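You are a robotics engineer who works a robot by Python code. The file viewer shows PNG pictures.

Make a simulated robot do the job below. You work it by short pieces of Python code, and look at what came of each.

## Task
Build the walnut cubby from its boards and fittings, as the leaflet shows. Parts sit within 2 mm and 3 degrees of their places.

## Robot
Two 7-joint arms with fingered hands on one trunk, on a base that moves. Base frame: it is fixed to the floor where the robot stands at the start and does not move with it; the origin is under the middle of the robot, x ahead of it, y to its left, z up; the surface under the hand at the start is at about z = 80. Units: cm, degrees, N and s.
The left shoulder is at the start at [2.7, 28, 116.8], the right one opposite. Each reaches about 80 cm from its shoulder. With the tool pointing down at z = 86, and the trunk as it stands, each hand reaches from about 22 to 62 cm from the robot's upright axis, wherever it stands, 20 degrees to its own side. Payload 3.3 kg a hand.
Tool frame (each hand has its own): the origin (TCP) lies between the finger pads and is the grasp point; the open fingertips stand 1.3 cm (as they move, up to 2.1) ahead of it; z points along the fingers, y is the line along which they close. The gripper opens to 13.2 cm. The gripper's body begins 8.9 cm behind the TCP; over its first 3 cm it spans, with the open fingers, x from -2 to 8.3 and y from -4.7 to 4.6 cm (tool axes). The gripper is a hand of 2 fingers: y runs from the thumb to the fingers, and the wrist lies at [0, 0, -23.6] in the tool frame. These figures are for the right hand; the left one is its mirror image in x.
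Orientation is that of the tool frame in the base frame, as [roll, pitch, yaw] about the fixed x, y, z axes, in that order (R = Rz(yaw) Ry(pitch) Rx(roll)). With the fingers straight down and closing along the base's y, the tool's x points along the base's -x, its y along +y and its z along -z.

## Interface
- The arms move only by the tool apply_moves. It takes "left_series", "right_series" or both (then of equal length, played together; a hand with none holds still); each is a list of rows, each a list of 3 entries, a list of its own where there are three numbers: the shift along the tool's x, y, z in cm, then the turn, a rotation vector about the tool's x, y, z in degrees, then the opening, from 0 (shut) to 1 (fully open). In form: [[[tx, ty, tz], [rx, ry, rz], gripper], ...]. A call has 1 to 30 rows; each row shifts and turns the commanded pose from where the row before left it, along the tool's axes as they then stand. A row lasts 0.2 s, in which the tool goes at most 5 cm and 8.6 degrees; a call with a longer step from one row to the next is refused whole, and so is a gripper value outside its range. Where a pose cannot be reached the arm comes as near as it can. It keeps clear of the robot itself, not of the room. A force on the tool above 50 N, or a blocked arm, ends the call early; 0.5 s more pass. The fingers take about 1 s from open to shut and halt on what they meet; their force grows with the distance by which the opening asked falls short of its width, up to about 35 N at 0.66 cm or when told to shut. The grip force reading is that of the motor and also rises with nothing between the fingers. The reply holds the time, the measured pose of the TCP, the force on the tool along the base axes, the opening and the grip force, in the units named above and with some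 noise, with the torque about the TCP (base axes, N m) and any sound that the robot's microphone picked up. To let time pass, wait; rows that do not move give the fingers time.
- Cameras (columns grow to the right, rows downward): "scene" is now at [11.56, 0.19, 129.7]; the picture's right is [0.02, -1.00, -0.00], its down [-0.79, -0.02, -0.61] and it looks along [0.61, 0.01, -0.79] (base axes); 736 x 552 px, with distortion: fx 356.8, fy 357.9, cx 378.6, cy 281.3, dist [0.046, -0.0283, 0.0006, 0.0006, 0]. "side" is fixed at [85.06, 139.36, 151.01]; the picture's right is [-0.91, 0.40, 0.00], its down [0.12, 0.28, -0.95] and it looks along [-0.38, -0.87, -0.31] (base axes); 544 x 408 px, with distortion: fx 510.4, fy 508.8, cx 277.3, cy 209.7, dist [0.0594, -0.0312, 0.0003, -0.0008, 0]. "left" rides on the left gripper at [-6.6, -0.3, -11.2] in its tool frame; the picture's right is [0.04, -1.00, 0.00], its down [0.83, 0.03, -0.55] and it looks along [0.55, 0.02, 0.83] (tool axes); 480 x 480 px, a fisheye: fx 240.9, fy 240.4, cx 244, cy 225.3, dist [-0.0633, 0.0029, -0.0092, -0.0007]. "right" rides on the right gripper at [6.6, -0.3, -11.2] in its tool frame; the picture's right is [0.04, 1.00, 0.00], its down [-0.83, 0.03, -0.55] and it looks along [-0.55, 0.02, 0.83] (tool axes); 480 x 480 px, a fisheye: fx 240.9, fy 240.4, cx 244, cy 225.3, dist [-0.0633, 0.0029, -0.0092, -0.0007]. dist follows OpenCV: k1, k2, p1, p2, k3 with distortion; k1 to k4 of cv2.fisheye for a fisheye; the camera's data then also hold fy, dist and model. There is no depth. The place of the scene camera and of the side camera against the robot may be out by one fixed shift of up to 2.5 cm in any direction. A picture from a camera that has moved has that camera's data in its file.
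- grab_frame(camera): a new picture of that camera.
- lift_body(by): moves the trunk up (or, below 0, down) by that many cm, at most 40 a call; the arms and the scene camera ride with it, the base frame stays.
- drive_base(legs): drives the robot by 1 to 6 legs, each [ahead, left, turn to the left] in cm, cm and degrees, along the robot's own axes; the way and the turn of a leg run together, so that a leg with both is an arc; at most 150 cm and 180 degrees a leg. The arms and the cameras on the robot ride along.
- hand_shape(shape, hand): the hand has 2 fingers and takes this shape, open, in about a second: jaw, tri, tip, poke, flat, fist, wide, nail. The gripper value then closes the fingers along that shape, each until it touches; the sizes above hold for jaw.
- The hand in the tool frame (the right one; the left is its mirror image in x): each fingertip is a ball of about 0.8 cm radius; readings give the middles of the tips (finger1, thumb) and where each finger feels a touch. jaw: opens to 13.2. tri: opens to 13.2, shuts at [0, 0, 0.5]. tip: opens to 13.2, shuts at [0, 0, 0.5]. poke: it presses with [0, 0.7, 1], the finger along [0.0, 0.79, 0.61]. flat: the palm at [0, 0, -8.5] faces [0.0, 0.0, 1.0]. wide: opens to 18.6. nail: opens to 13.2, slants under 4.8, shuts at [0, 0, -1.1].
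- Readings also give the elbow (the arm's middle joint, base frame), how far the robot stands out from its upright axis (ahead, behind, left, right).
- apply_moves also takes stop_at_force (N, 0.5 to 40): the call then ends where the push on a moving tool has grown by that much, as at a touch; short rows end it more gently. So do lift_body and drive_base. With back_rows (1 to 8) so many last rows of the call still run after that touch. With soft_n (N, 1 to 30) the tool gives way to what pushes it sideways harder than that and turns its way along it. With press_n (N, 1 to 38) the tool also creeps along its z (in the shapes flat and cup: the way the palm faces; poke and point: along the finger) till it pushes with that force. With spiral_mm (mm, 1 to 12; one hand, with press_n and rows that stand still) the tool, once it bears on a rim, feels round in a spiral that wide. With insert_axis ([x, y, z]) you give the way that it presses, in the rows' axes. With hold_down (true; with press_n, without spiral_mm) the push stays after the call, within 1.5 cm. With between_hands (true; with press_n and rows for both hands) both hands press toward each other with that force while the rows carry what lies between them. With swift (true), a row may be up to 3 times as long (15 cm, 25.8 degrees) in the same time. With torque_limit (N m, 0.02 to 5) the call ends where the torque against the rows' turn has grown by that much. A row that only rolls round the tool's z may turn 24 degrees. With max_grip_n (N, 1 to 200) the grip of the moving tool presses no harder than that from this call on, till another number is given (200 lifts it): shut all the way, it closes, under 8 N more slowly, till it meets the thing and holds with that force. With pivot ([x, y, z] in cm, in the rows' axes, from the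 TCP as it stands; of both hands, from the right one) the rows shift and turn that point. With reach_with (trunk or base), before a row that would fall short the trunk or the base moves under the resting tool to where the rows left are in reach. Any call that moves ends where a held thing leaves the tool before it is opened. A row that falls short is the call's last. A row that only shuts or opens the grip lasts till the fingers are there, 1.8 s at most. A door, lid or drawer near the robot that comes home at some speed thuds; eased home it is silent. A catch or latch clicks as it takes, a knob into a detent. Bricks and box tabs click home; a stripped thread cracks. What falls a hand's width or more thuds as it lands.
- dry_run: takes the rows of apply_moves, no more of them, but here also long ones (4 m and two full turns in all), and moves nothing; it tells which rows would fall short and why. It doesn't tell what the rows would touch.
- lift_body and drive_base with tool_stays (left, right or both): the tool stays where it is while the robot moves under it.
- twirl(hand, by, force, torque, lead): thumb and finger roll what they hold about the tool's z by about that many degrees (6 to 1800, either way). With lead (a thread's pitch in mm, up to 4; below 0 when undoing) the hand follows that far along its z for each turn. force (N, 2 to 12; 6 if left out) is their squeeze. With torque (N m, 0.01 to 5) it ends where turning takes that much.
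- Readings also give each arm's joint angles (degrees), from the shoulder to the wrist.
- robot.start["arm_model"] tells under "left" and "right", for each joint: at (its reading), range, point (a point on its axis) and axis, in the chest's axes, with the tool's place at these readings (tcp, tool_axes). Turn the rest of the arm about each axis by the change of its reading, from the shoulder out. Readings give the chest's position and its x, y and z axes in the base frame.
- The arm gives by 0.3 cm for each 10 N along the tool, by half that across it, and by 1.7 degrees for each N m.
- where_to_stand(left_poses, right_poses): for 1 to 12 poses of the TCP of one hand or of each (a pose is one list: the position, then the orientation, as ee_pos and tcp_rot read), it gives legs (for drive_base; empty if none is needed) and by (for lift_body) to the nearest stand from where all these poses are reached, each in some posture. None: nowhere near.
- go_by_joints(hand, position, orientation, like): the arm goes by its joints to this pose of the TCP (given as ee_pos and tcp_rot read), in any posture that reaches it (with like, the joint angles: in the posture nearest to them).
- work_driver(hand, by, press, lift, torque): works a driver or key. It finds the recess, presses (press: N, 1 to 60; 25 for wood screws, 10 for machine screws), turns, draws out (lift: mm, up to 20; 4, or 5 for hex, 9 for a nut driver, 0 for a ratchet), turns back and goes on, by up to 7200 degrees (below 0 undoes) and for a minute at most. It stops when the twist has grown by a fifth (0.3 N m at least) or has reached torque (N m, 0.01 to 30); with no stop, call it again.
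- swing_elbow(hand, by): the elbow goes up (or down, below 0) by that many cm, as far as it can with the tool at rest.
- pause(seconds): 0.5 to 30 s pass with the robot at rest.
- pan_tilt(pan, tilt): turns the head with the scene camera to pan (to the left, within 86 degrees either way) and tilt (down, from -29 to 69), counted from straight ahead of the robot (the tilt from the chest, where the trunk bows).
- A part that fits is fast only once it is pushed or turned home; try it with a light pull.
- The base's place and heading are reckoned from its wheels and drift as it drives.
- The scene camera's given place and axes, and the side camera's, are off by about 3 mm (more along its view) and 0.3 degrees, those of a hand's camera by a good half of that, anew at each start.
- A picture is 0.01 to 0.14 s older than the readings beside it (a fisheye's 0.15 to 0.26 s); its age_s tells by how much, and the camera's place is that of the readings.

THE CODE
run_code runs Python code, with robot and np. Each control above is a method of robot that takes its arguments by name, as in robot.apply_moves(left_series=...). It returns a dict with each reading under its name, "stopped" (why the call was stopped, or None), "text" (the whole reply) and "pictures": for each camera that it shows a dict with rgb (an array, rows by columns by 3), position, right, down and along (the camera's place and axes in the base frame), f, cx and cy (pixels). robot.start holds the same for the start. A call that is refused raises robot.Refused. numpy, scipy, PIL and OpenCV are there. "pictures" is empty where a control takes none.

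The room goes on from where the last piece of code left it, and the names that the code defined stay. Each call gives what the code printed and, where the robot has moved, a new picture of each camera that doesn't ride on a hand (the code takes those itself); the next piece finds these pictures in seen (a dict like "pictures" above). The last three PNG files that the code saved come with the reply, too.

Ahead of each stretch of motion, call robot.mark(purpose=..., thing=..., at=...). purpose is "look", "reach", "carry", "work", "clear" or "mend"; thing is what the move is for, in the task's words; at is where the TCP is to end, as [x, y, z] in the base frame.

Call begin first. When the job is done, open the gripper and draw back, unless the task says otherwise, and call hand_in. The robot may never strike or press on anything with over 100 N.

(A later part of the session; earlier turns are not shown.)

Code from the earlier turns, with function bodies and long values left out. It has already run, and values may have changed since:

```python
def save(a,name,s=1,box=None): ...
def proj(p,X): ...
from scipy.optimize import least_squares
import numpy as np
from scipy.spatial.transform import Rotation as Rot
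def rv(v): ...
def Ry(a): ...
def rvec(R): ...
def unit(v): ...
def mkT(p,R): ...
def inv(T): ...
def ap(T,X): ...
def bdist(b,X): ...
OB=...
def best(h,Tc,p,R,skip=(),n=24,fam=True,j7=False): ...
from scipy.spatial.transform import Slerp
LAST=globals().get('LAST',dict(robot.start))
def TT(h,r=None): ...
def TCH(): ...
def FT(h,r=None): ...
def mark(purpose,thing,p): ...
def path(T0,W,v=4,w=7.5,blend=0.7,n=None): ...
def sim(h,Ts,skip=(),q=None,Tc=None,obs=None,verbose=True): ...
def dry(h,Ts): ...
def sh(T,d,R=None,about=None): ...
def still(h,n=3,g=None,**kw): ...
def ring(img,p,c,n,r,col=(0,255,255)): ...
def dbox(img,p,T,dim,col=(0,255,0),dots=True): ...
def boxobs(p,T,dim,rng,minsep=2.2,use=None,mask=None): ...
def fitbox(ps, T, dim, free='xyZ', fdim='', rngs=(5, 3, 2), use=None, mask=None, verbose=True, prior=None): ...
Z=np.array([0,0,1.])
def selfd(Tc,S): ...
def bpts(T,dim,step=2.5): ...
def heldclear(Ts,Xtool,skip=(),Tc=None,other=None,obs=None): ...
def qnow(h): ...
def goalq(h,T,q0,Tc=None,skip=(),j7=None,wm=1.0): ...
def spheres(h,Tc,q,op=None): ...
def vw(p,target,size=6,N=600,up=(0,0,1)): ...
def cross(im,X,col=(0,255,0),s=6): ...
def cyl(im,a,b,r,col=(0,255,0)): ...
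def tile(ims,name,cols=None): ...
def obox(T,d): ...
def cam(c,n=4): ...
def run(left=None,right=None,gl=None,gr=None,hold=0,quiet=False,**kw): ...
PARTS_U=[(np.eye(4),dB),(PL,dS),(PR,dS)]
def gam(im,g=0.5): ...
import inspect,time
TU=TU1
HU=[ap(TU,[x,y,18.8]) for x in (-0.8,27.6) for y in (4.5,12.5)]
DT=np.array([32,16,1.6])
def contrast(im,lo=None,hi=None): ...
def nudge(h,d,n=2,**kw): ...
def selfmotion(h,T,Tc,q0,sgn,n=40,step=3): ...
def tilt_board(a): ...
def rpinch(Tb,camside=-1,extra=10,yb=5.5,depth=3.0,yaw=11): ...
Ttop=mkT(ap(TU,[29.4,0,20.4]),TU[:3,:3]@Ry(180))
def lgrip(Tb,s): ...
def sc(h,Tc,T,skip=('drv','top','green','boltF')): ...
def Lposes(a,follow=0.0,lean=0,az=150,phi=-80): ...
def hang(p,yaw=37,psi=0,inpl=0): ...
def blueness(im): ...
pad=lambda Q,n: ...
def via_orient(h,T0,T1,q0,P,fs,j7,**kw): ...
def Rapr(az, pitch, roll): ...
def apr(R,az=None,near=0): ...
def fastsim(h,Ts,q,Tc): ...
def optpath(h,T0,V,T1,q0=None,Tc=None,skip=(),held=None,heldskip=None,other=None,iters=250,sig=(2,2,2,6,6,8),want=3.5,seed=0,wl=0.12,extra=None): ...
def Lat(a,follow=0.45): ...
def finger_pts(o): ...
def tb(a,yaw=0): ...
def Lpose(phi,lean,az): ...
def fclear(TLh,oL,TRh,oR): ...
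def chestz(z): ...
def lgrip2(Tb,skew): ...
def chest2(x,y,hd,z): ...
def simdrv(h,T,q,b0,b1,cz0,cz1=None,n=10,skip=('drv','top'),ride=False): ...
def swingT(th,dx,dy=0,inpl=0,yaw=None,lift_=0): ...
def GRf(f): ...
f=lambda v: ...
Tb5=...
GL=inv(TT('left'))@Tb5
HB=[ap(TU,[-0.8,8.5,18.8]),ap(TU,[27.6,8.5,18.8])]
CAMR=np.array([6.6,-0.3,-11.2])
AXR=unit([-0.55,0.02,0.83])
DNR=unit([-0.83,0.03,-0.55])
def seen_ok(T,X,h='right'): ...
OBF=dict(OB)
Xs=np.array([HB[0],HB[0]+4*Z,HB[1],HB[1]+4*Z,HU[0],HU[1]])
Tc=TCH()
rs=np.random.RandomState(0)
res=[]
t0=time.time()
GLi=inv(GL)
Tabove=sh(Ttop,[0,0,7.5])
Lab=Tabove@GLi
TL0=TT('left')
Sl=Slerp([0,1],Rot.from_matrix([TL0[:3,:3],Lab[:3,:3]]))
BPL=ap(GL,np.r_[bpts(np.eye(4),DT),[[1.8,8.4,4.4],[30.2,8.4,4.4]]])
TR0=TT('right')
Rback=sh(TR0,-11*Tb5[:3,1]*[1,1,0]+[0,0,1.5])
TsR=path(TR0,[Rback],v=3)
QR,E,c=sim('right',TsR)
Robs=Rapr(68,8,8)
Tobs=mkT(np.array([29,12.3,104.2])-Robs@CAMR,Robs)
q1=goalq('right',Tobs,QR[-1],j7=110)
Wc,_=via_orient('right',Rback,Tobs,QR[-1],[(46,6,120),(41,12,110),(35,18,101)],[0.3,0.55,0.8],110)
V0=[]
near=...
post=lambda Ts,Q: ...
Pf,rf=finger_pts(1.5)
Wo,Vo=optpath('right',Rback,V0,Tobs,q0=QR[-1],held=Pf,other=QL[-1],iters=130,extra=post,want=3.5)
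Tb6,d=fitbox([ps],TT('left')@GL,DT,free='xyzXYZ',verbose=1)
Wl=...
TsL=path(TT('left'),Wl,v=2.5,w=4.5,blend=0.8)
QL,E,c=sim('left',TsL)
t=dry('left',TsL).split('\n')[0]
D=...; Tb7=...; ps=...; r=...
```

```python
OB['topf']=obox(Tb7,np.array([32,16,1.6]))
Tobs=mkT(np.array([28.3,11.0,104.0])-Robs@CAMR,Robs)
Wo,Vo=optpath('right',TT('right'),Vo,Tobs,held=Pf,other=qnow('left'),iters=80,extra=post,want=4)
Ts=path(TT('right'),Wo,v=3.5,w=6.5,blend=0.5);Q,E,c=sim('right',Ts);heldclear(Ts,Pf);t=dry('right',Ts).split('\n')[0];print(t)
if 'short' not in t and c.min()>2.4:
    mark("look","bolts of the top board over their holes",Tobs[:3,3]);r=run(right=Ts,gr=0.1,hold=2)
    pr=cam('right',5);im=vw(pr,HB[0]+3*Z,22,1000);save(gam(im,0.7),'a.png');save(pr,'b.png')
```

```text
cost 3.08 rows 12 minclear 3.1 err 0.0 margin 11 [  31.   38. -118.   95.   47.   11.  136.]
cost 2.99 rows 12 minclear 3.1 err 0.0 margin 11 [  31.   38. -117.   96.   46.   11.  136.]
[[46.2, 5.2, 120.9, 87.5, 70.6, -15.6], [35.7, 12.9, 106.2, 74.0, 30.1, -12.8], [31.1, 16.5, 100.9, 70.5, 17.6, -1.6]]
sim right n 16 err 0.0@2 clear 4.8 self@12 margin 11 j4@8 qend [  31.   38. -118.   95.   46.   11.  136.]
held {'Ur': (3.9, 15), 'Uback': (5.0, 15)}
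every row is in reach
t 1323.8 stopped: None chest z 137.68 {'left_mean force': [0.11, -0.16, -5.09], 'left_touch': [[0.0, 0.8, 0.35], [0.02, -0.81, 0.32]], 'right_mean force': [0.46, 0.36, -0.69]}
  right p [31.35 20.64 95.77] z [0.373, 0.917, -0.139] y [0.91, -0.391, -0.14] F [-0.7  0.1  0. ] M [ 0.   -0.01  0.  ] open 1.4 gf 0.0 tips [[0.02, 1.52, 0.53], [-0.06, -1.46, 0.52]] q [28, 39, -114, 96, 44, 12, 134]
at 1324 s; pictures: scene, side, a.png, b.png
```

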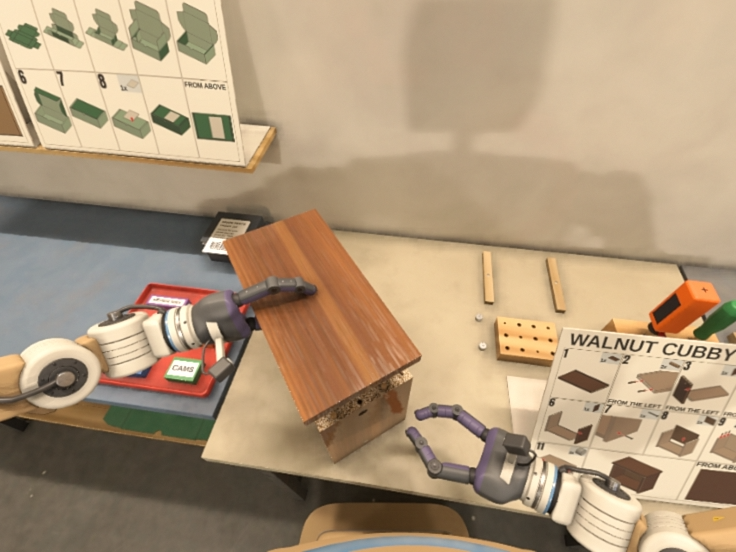

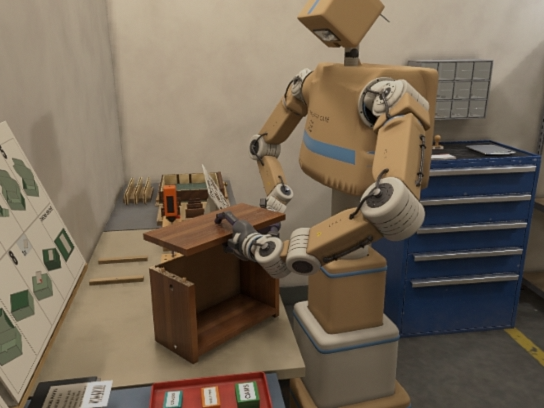

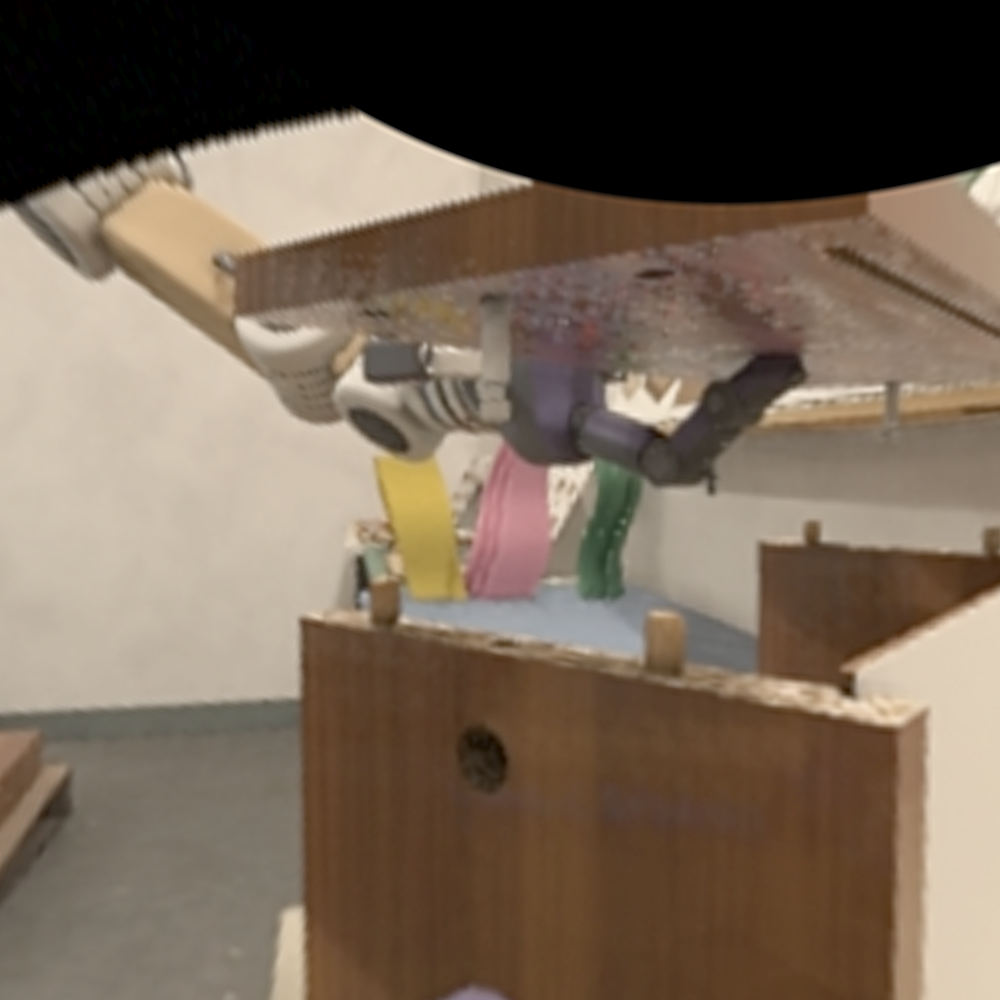

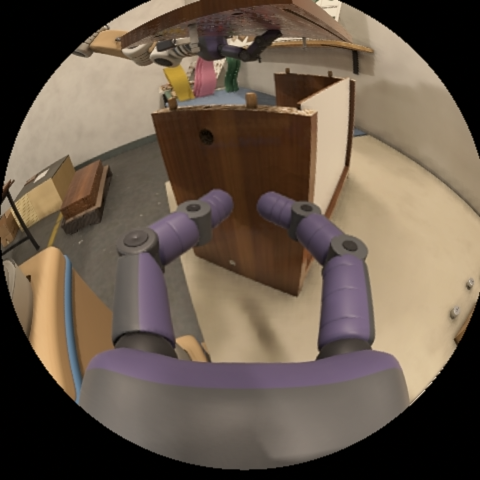

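```python
def overlay(p,Tb,target,size,N=900,g=0.7):
    im=gam(vw(p,target,size,N),g);im=im if isinstance(im,dict) else dict(vw(p,target,size,N),rgb=im)
    dbox(im['rgb'],im,Tb,DT)
    for xb in (1.8,30.2): cyl(im,ap(Tb,[xb,8.5,1.6]),ap(Tb,[xb,8.5,4.3]),0.3,(255,255,0))
    for X in HU: cyl(im,X,X+1.05*Z,0.4,(0,255,255))
    for X in HB: ring(im['rgb'],im,X,Z,0.4,(255,0,255))
    return im
print(type(gam(im,0.7)),PARTS_U if len(str(PARTS_U))<1500 else [type(a) for a in PARTS_U])
ps=cam('scene',5);sd=cam('side',6)
Tb8,d=fitbox([ps,pr],Tb7,DT,free='xyzXYZ',verbose=2);D=inv(Tabove)@Tb8;print('vs planned',ap(D,DT/2)-DT/2,rvec(D[:3,:3]))
save(overlay(pr,Tb8,HB[0]+3*Z+[2,0,0],20,1100),'a.png')
```

```text
<class 'dict'> [(array([[1., 0., 0., 0.],
       [0., 1., 0., 0.],
       [0., 0., 1., 0.],
       [0., 0., 0., 1.]]), array([26.8, 15. ,  1.6])), (array([[ 0. ,  0. , -1. , 28.4],
       [ 0. , -1. ,  0. , 15. ],
       [-1. ,  0. ,  0. , 18.8],
       [ 0. ,  0. ,  0. ,  1. ]]), array([20. , 15. ,  1.6])), (array([[ 0. ,  0. ,  1. , -1.6],
       [ 0. ,  1. ,  0. ,  0. ],
       [-1. ,  0. ,  0. , 18.8],
       [ 0. ,  0. ,  0. ,  1. ]]), array([20. , 15. ,  1.6]))]
fit c [ 43.85  37.79 108.27] o [ 61.44  41.04 109.03] rpy [ 179.36    0.17 -142.93] dim [32.  16.   1.6] n 347 mad 0.19
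    scene [(0, 48, 0.02), (2, 46, -0.04), (4, 23, -0.43), (6, 18, 0.04), (7, 24, 0.13)]
    right [(0, 33, 0.06), (1, 48, -0.03), (3, 40, 0.02), (5, 23, 0.27), (6, 14, 0.27), (7, 24, -0.27)]
vs planned [-0.03  0.12  0.03] [-0.64 -0.17  0.07]
at 1324 s; pictures: a.png
```

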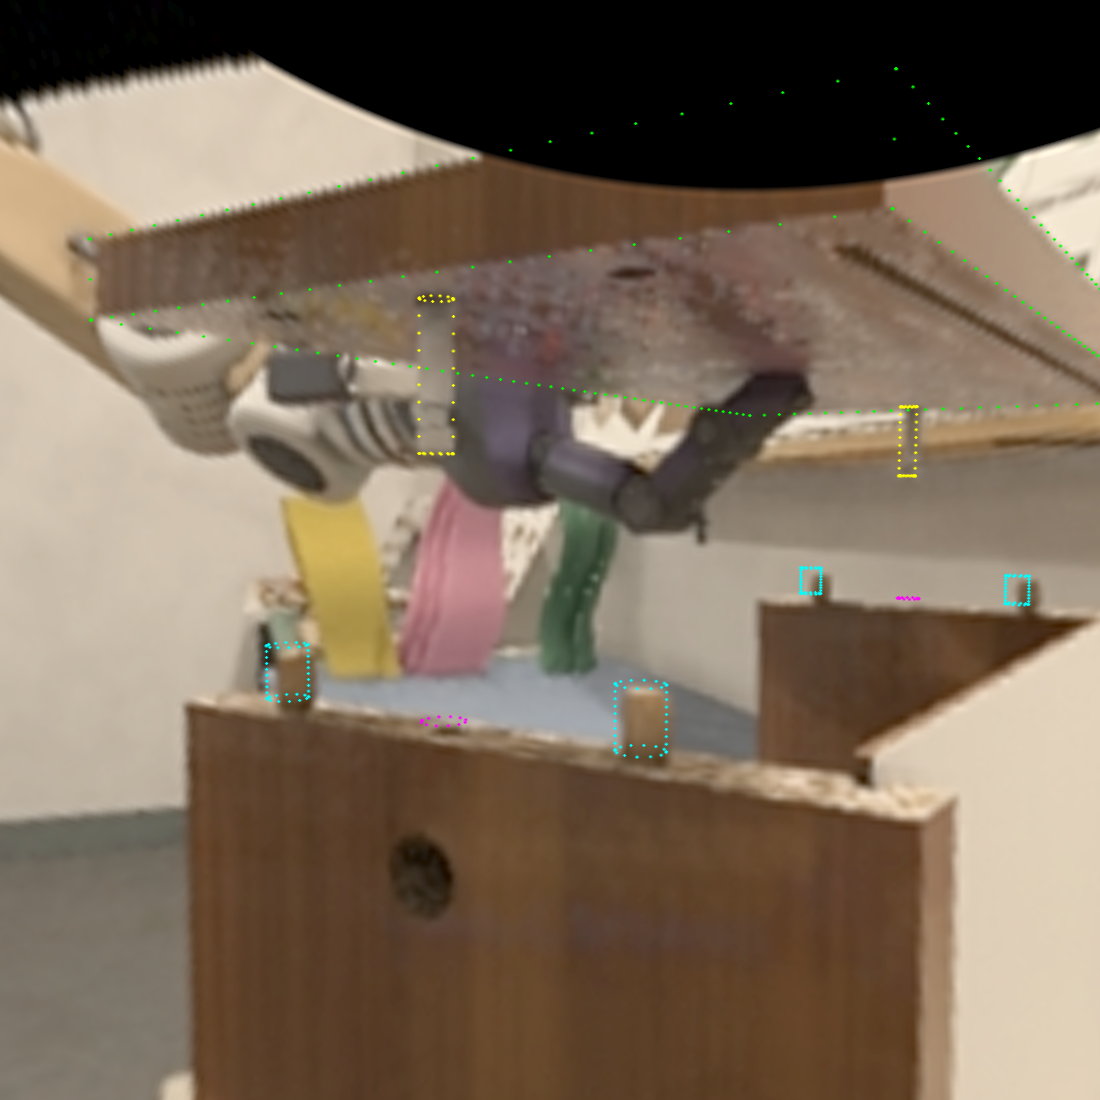

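```python
def rayhit(b,o,X,shrink=0.12):
    o_=ap(b[0],o);d=ap(b[0],X)-o_;h=b[1]-shrink
    with np.errstate(divide='ignore',invalid='ignore'):
        t1=(-h-o_)/d;t2=(h-o_)/d
    tn=np.minimum(t1,t2).max(1);tf=np.maximum(t1,t2).min(1);return (tn<tf)&(tn<0.995)&(tf>0)
def armmask(p,X):
    o=p['position'];ok=np.ones(len(X),bool)
    for h in ('left','right'):
        S,rad=spheres(h,TCH(),qnow(h)[None]);S=S[0];P,rr=finger_pts(LAST[h+'_opening']);S=np.r_[S,ap(TT(h),P)];rad=np.r_[rad,rr+0.4]
        if p['name']==h: S=S[-12:];rad=rad[-12:]
        d=X-o;L=np.linalg.norm(d,axis=1);d=d/L[:,None];t=np.clip((S-o)@d.T,0,L[None]);dist=np.linalg.norm(S[:,None]-o-t[...,None]*d[None],axis=-1);ok&=(dist>rad[:,None]).all(0)
    return ok
def camadj(p,x):
    q=dict(p);R=rv(x[3:6]);q['position']=p['position']+x[:3]
    for k in ('right','down','along'): q[k]=R@p[k]
    return q
def joint(pics,TU_,Tb,rngs=(4,2.5,2),pts=None,verbose=True):
    parts=[(TU_@A,d) for A,d in PARTS_U];xs=np.zeros(6+6*len(pics));cb=ap(Tb,DT/2)
    for rng in rngs:
        Tbx=sh(Tb,xs[:3],rv(xs[3:6]),cb);boxes=[obox(T,d) for T,d in parts]+[obox(Tbx,DT),OB['Uback']];O=[]
        for k,p in enumerate(pics):
            q=camadj(p,xs[6+6*k:12+6*k])
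            def mask(p_,X):
                ok=armmask(q,X)
                for b in boxes: ok&=~rayhit(b,q['position'],X)
                return ok
            for j,(T,d) in enumerate(parts+[(Tbx,DT)]):
                if j==0: continue
                for i,Xl,uv,nn in boxobs(q,T,d,rng,mask=mask): O.append((k,j,i,Xl*d,uv,nn))
        def f(x):
            Tx=sh(Tb,x[:3],rv(x[3:6]),cb);qs=[camadj(p,x[6+6*k:12+6*k]) for k,p in enumerate(pics)];out=[]
            for k,j,i,Xl,uv,nn in O: out.append(((proj(qs[k],ap(Tx if j==3 else parts[j][0],Xl))-uv)*nn).sum(1)/np.sqrt(max(1,len(uv)/8)))
            for k,isb,X,im,uv in (pts or []): out.append((proj(camadj(im,x[6+6*k:12+6*k]),ap(Tx,X) if isb else X)-uv)*pics[k]['f']/im['f']*2)
            return np.concatenate(out+[x[:6]*0.02,x[6:]*np.tile([0.5,0.5,0.5,0.5,0.5,0.5],len(pics))])
        s=least_squares(f,xs,loss='cauchy',f_scale=0.25);xs=s.x
    Tbx=sh(Tb,xs[:3],rv(xs[3:6]),cb);qs=[camadj(p,xs[6+6*k:12+6*k]) for k,p in enumerate(pics)]
    if verbose:
        print('n',len(s.fun),'mad %.2f'%np.median(np.abs(s.fun)),'cams',xs[6:].round(2).reshape(-1,6).tolist())
        for nm,xb,hx in (('near',30.2,-0.8),('far',1.8,27.6)): print('  ',nm,'tip-hole (U axes)',(ap(inv(TU_),ap(Tbx,[xb,8.5,4.3]))-[hx,8.5,18.8]).round(2))
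        print('   tilt (about U x,y,z)',(TU_[:3,:3].T@rvec(Tbx[:3,:3]@(TU_[:3,:3]@Ry(180)).T)).round(2))
    return Tbx,qs
Tb9,qs=joint([pr,ps],TU,Tb8)
_=joint([pr],TU,Tb8);_=joint([pr,ps,sd],TU,Tb8)
save(overlay(qs[0],Tb9,HB[0]+3*Z+[2,0,0],20,1100),'a.png');save(overlay(qs[1],Tb9,HB[0]+3*Z,24,900),'b.png')
```

```text
n 635 mad 0.07 cams [[-0.04, -0.22, 0.04, 0.61, -0.11, 0.5], [-0.2, -0.05, 0.23, 0.03, -0.12, 0.11]]
   near tip-hole (U axes) [-0.05  0.27  5.05]
   far tip-hole (U axes) [-0.05  0.31  5.25]
   tilt (about U x,y,z) [ 0.95 -0.4   0.09]
n 353 mad 0.08 cams [[-0.05, -0.22, 0.04, 0.63, -0.11, 0.49]]
   near tip-hole (U axes) [0.04 0.3  5.08]
   far tip-hole (U axes) [0.04 0.29 5.26]
   tilt (about U x,y,z) [ 0.99 -0.36 -0.01]
n 978 mad 0.08 cams [[-0.02, -0.19, 0.06, 0.54, -0.05, 0.51], [-0.09, 0.01, 0.22, -0.02, -0.03, 0.09], [-2.26, 1.86, 0.18, -0.1, -0.47, 0.83]]
   near tip-hole (U axes) [-0.02  0.26  5.03]
   far tip-hole (U axes) [-0.02  0.3   5.15]
   tilt (about U x,y,z) [ 0.99 -0.23  0.07]
at 1324 s; pictures: a.png, b.png
```

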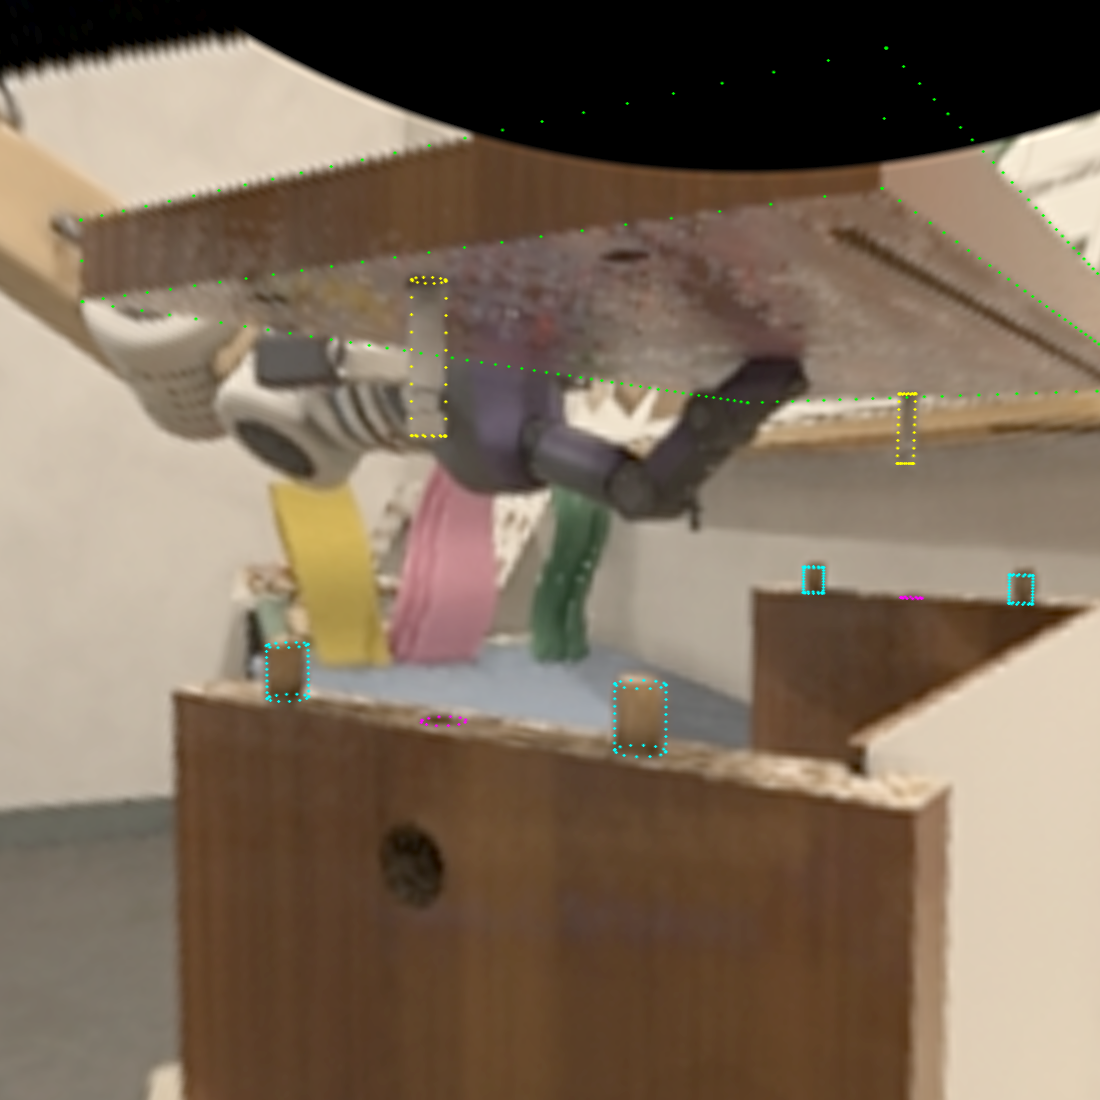

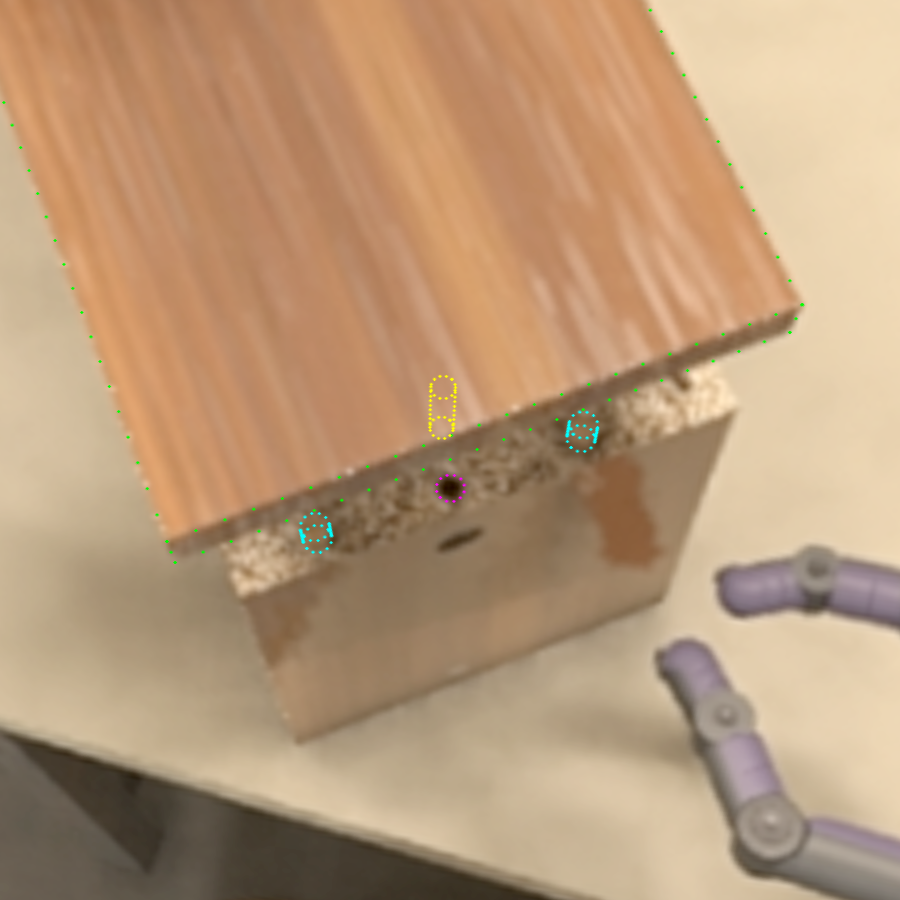

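```python
def top_to(Tb,h,tilt=-0.3,n=None,v=1.2,hold=2,**kw):
    Tt=sh(Ttop,[0,0,2.7+h],rv(TU[:3,1]*tilt),about=ap(Ttop,[16,8,1.6]));T0=TT('left');Tg=Tt@inv(Tb)@T0
    r=run(left=path(T0,[Tg],v=v,n=n),hold=hold,quiet=True,**kw);T1=TT('left');print('err',(T1[:3,3]-Tg[:3,3]).round(2),FT('left')[0].round(1),r.get('left_mean force'),r['stopped']);return T1@inv(T0)@Tb
def look_top(Tb,n=5):
    global pr,ps,qs
    pr=cam('right',n);ps=cam('scene',n);Tbx,qs=joint([pr,ps],TU,Tb)
    a=vw(qs[0],HB[0]+0.8*Z,6,700);b=vw(qs[0],HB[1]+0.8*Z,11,700)
    for im,H in ((a,HB[0]),(b,HB[1])):
        ring(im['rgb'],im,H,Z,0.4,(255,0,255));cross(im,ap(Tbx,[30.2 if H is HB[0] else 1.8,8.5,4.3]),(255,255,0))
    tile([gam(a,0.7),gam(b,0.7)],'a.png');return Tbx
TbA=top_to(Tb9,0.65);TbA=look_top(TbA)
```

```text
err [ 0.12 -0.12  0.04] [-0.1 -0.3 -4.3] [-0.26, 0.34, -5.25] None
n 554 mad 0.07 cams [[-0.03, -0.11, 0.04, 0.34, -0.04, 0.34], [0.16, 0.0, 0.27, 0.05, 0.19, -0.06]]
   near tip-hole (U axes) [ 0.04 -0.1   0.62]
   far tip-hole (U axes) [ 0.04 -0.15  0.67]
   tilt (about U x,y,z) [-0.06 -0.1  -0.11]
at 1326 s; pictures: scene, side, a.png
```

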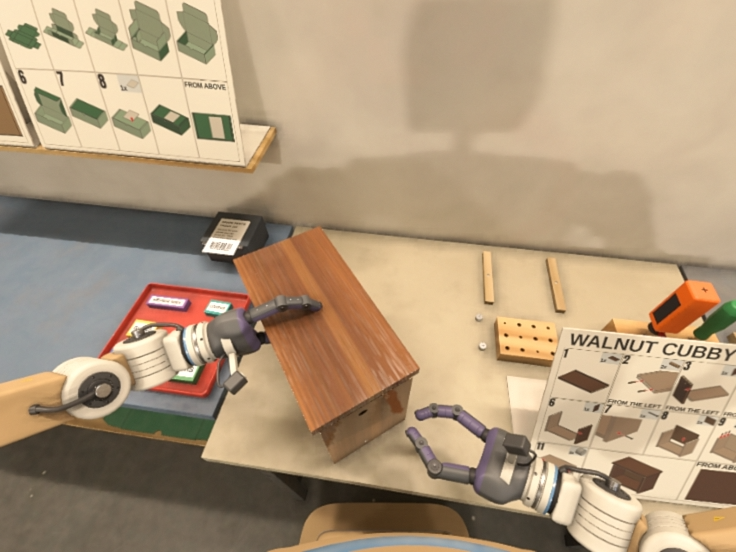

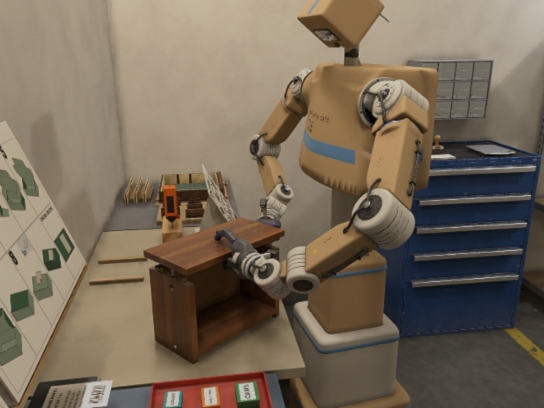

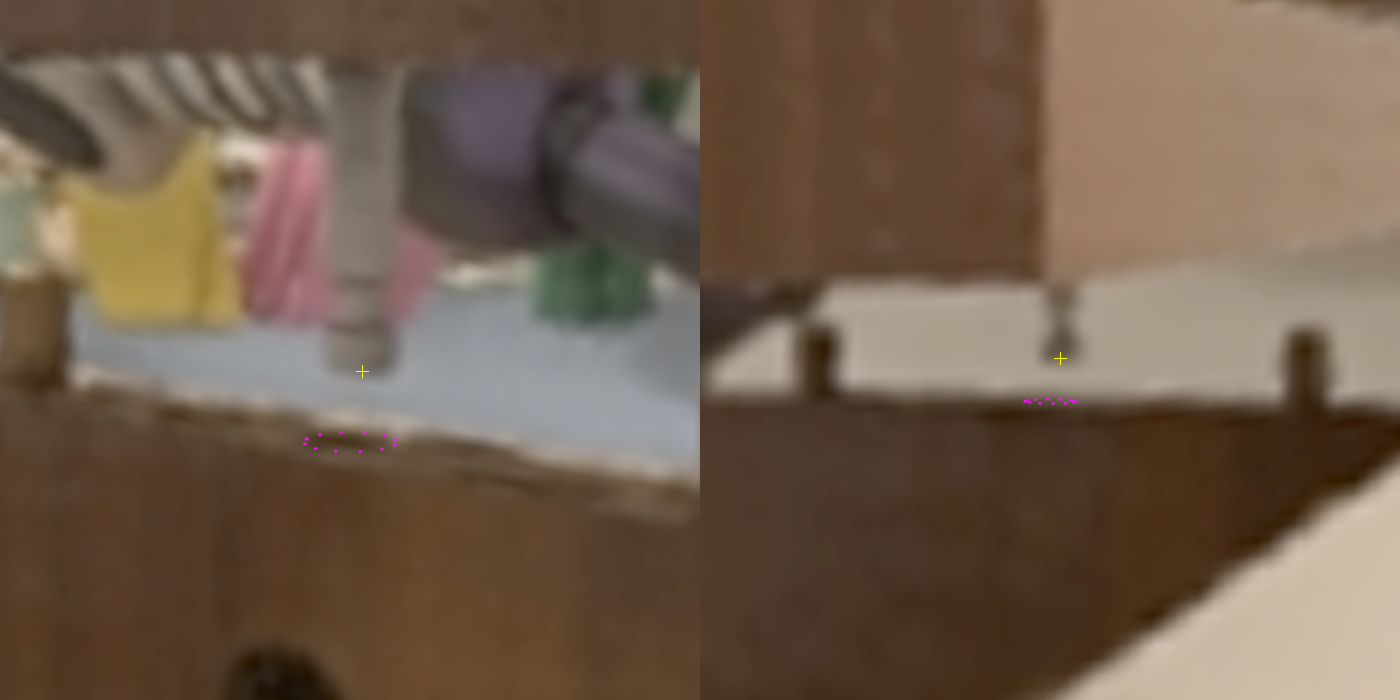

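```python
import time
import glob,os,re
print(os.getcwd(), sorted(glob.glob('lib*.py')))
src=''.join(open(f).read() for f in sorted(glob.glob('lib*.py'), key=lambda s:int(re.findall(r'\d+',s)[0]) if re.findall(r'\d+',s) else 0))
def showsrc(n):
    ms=list(re.finditer(r'^def '+n+r'\(.*?(?=^\S)',src+'\nX',flags=re.S|re.M))
    print(ms[-1].group(0) if ms else n+' not found')
for n in ['run','path','go','rawrows','still','both','palm','upd','TT','drive','lift','mark','sim','best','sc','vw','cam','bview2','clear','dry']: showsrc(n)
```

```text
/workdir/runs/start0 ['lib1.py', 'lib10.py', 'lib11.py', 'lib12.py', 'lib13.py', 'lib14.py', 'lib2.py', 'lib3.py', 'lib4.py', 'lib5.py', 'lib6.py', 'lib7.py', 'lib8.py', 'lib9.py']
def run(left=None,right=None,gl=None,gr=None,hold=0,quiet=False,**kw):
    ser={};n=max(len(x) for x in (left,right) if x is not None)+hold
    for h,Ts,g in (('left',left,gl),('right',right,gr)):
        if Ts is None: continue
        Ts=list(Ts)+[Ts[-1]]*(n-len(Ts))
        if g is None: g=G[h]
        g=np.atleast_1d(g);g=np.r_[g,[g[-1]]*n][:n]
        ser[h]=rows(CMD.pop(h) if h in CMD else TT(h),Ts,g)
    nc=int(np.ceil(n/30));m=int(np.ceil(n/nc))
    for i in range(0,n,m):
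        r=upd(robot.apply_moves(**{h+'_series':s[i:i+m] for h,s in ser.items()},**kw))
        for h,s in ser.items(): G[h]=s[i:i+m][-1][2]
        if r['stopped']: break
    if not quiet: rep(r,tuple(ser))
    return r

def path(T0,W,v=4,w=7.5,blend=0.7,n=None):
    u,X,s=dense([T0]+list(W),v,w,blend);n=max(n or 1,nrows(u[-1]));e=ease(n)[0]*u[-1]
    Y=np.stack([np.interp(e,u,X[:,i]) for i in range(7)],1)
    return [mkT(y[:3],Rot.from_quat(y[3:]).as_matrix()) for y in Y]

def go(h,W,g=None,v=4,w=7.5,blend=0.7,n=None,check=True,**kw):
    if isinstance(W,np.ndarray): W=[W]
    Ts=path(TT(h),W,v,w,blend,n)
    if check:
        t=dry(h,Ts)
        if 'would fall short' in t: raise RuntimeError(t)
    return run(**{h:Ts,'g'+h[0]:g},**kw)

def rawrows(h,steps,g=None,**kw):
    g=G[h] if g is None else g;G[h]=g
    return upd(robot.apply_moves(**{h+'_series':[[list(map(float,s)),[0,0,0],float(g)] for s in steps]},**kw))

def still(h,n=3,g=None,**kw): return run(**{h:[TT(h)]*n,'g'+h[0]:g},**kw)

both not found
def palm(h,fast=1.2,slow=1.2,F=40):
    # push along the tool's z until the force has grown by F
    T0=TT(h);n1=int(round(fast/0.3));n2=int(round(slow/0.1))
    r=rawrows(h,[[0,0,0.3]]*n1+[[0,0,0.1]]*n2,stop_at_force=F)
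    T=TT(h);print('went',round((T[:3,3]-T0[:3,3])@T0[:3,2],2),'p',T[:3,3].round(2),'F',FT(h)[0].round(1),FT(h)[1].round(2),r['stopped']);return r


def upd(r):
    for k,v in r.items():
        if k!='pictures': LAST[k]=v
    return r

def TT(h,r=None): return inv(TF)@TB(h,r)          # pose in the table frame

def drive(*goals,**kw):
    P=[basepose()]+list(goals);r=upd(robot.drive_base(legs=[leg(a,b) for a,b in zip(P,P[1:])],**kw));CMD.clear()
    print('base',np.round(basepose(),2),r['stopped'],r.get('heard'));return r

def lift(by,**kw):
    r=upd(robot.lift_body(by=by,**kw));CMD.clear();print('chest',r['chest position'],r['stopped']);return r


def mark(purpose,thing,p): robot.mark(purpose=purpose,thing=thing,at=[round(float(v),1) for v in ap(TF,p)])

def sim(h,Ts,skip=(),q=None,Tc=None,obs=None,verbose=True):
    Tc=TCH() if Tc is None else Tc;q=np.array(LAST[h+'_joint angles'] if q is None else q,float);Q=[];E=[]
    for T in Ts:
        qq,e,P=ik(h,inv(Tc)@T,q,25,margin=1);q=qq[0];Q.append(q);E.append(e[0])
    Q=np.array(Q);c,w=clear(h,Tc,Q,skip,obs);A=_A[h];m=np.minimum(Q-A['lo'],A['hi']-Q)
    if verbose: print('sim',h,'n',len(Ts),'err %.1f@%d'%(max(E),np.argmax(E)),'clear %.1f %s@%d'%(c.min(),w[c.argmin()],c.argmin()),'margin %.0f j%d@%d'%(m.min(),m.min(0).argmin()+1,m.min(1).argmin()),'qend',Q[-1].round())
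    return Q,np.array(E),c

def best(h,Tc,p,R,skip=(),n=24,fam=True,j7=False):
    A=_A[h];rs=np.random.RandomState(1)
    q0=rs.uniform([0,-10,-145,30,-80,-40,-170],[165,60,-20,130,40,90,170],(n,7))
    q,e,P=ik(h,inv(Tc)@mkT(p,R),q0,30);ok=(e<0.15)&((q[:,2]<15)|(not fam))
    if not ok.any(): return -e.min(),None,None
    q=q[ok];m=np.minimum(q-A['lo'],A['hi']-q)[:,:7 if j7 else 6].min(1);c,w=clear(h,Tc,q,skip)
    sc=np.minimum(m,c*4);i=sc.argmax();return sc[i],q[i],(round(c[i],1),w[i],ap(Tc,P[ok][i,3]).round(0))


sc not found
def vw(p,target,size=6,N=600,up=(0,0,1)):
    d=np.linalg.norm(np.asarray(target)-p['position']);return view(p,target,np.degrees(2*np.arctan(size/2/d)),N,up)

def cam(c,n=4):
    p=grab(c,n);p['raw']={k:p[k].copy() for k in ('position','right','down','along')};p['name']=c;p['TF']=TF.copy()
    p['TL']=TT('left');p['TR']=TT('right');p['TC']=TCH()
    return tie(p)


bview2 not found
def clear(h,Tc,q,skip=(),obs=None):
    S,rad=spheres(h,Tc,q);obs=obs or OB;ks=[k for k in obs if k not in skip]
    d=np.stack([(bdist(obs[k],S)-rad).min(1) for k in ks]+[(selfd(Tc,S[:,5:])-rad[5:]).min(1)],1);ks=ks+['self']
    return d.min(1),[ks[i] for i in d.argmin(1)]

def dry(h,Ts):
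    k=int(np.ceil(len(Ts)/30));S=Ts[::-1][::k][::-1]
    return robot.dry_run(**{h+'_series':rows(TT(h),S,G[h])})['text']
at 1326 s; pictures: none, as the robot has not moved
```

```python
TbA=look_top(TbA)
save(gam(ps,0.8),'b.png') if False else None
from PIL import Image
Image.fromarray(ps['rgb'].astype(np.uint8)).save('b.png')
```

```text
n 555 mad 0.07 cams [[-0.03, -0.11, 0.04, 0.34, -0.04, 0.34], [0.15, 0.0, 0.27, 0.05, 0.19, -0.06]]
   near tip-hole (U axes) [ 0.04 -0.1   0.62]
   far tip-hole (U axes) [ 0.04 -0.16  0.67]
   tilt (about U x,y,z) [-0.07 -0.1  -0.12]
at 1326 s; pictures: a.png, b.png
```

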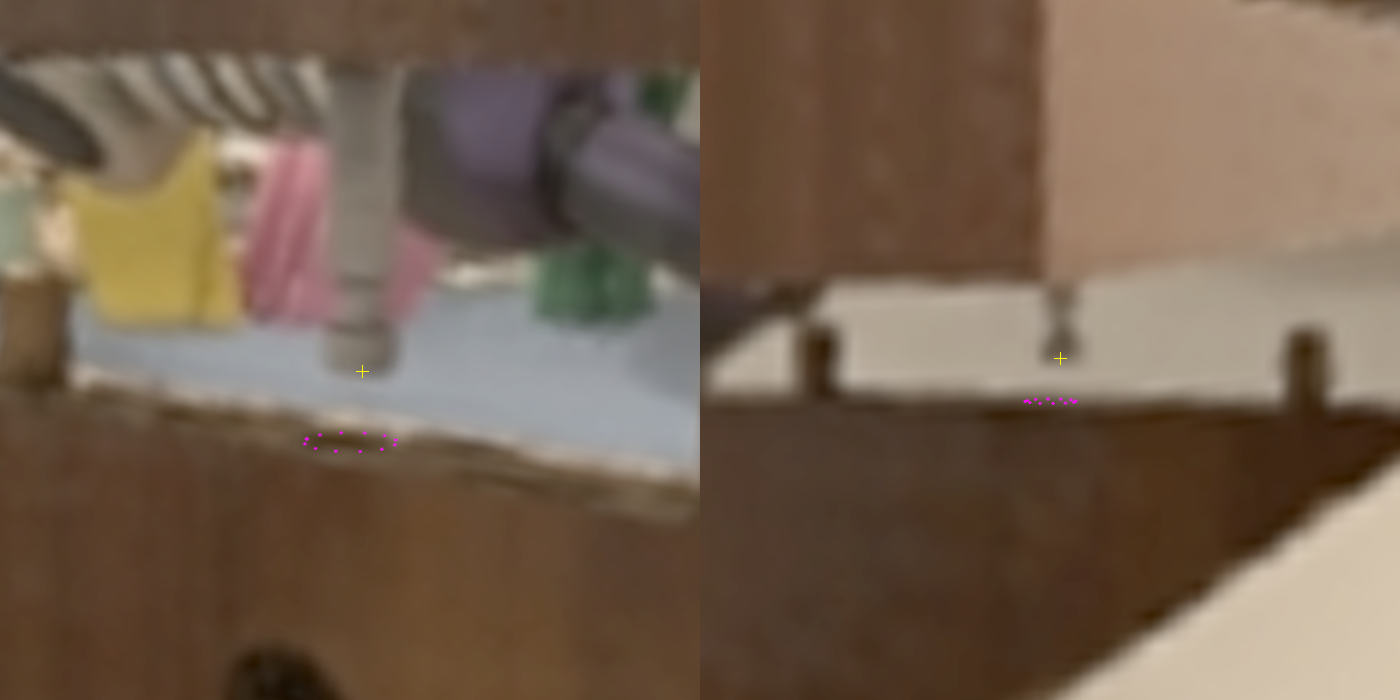

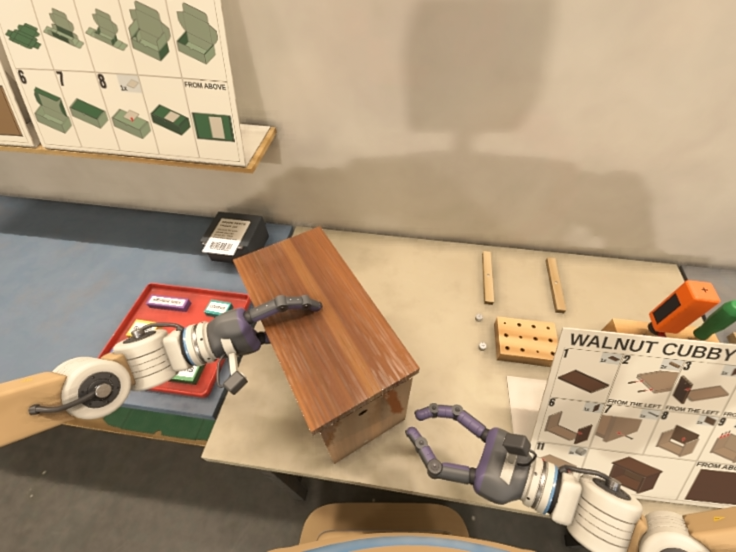

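```python
mark('carry','top board',(Ttop@inv(TbA)@TT('left'))[:3,3])
TbA=top_to(TbA,0.2,tilt=0,n=4,hold=2)
TbA=look_top(TbA)
```

```text
err [-0.08 -0.01 -0.04] [-0.2 -0.4 -6.1] [0.31, -0.52, -5.67] None
n 519 mad 0.07 cams [[-0.02, -0.11, 0.05, 0.38, -0.01, 0.42], [0.03, 0.11, 0.33, -0.01, 0.1, -0.18]]
   near tip-hole (U axes) [0.13 0.01 0.19]
   far tip-hole (U axes) [ 0.13 -0.12  0.2 ]
   tilt (about U x,y,z) [-0.01 -0.02 -0.25]
at 1327 s; pictures: scene, side, a.png
```

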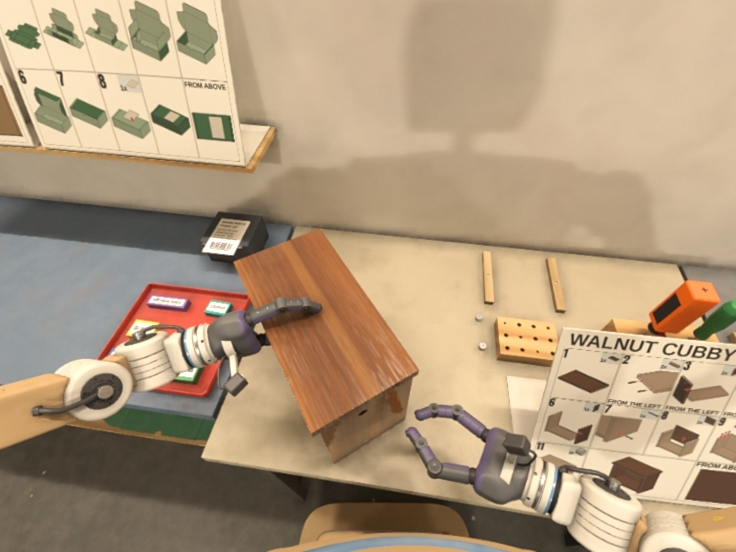

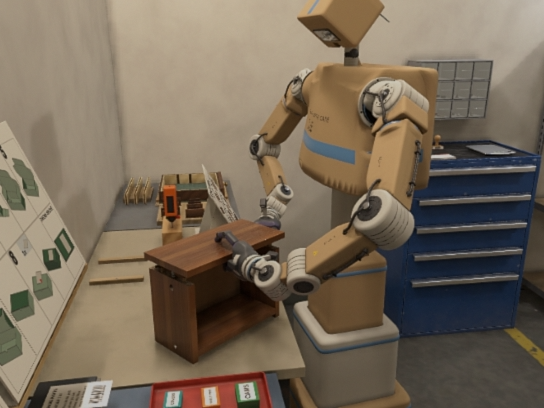

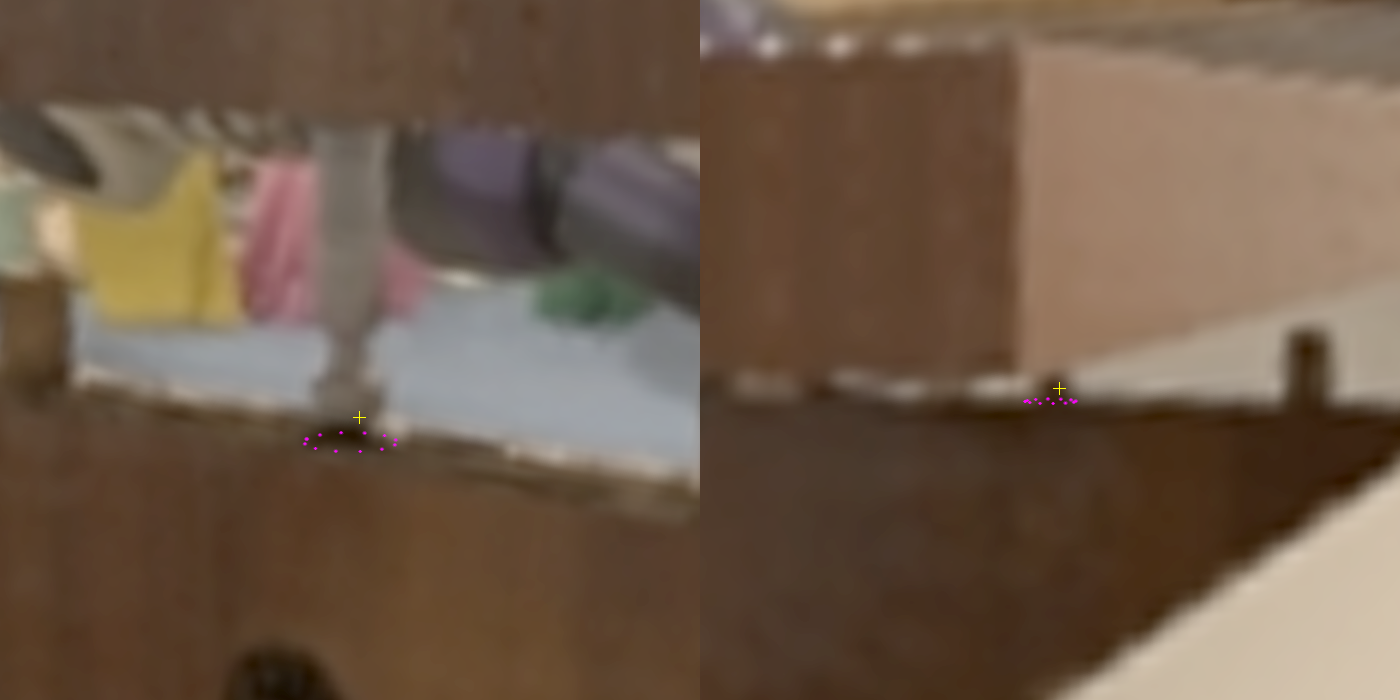

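```python
Tb0=sh(TbA,-0.06*TU[:3,0])   # the close picture shows the near bolt a little short of the fitted place
TbA=top_to(Tb0,-0.7,tilt=0,n=7,hold=2,stop_at_force=5)
TbA=look_top(TbA)
```

```text
err [-0.01  0.05  0.14] [ 2.9 -1.5 -4.4] [2.28, -0.74, -4.1] None
n 534 mad 0.07 cams [[-0.01, -0.1, 0.02, 0.42, 0.01, 0.29], [0.16, 0.15, 0.29, -0.1, 0.15, -0.02]]
   near tip-hole (U axes) [ 0.03 -0.01 -0.76]
   far tip-hole (U axes) [ 0.03 -0.12 -0.63]
   tilt (about U x,y,z) [-0.1  -0.25 -0.22]
at 1329 s; pictures: scene, side, a.png
```

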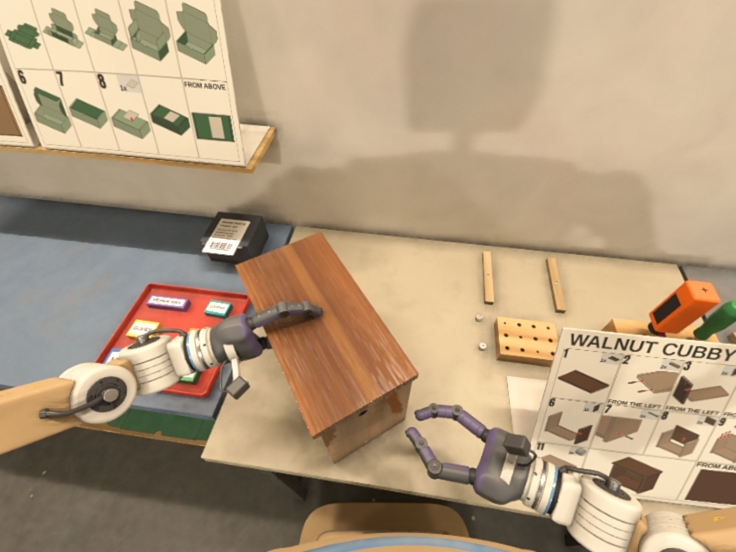

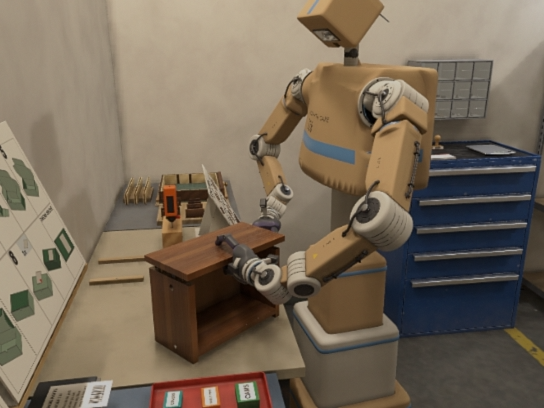

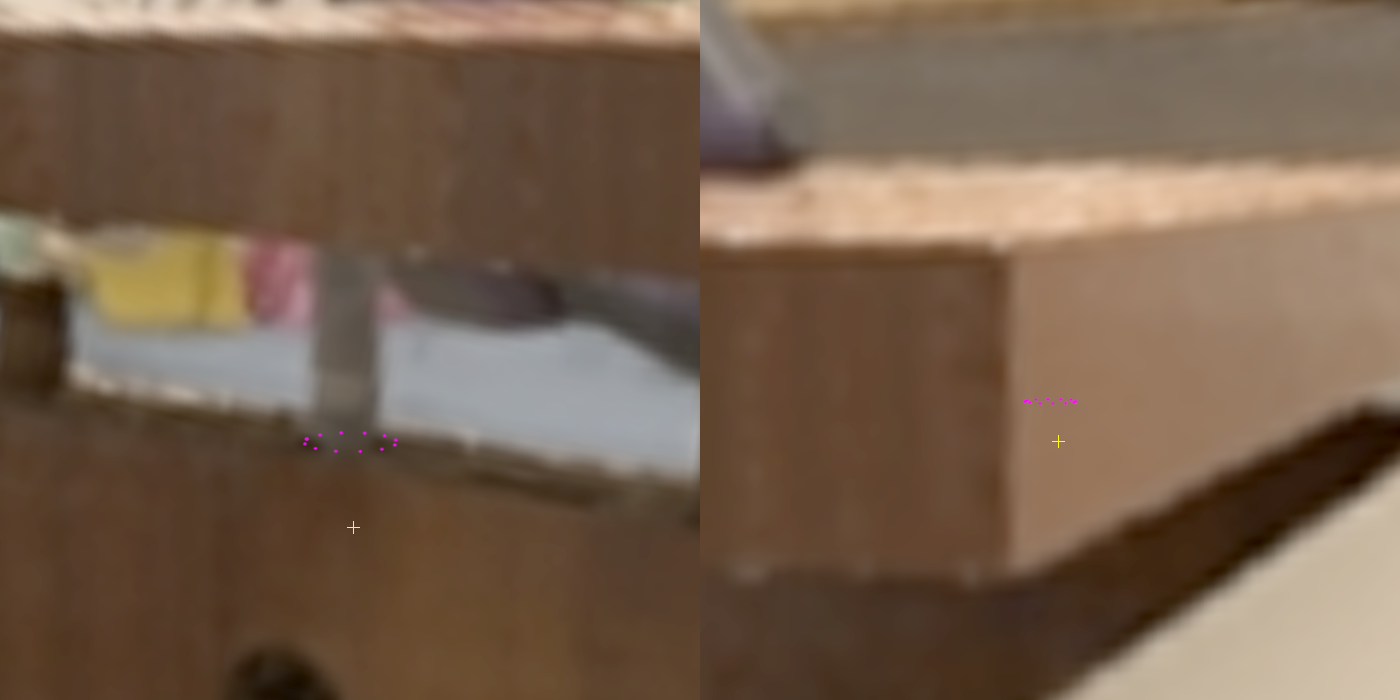

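```python
T0=TT('left');Tg=sh(T0,-1.5*Z+0.02*TU[:3,0]-0.03*TU[:3,1])
r=run(left=path(T0,[Tg],n=10),hold=2,quiet=True,stop_at_force=12)
T1=TT('left');print((T1[:3,3]-T0[:3,3]).round(2),FT('left'),r['stopped'],r.get('heard'))
TbA=T1@inv(T0)@TbA
TbA=look_top(TbA)
tile([gam(vw(qs[0],HB[0]+0.8*Z+np.array([1,-1.5,0]),20,700),0.7),gam(vw(cam('left',3),HB[0]+0.5*Z,22,700),0.6)],'b.png')
```

```text
[ 0.08 -0.09 -1.42] (array([1.59, 1.16, 6.2 ]), array([-0.01, -0.  ,  0.01])) None None
n 530 mad 0.05 cams [[-0.01, -0.13, -0.01, 0.54, 0.07, 0.34], [0.02, 0.06, 0.21, 0.02, 0.06, -0.12]]
   near tip-hole (U axes) [-0.01  0.06 -1.79]
   far tip-hole (U axes) [-0.01 -0.11 -1.77]
   tilt (about U x,y,z) [ 0.82 -0.04 -0.34]
at 1331 s; pictures: scene, side, a.png, b.png
```

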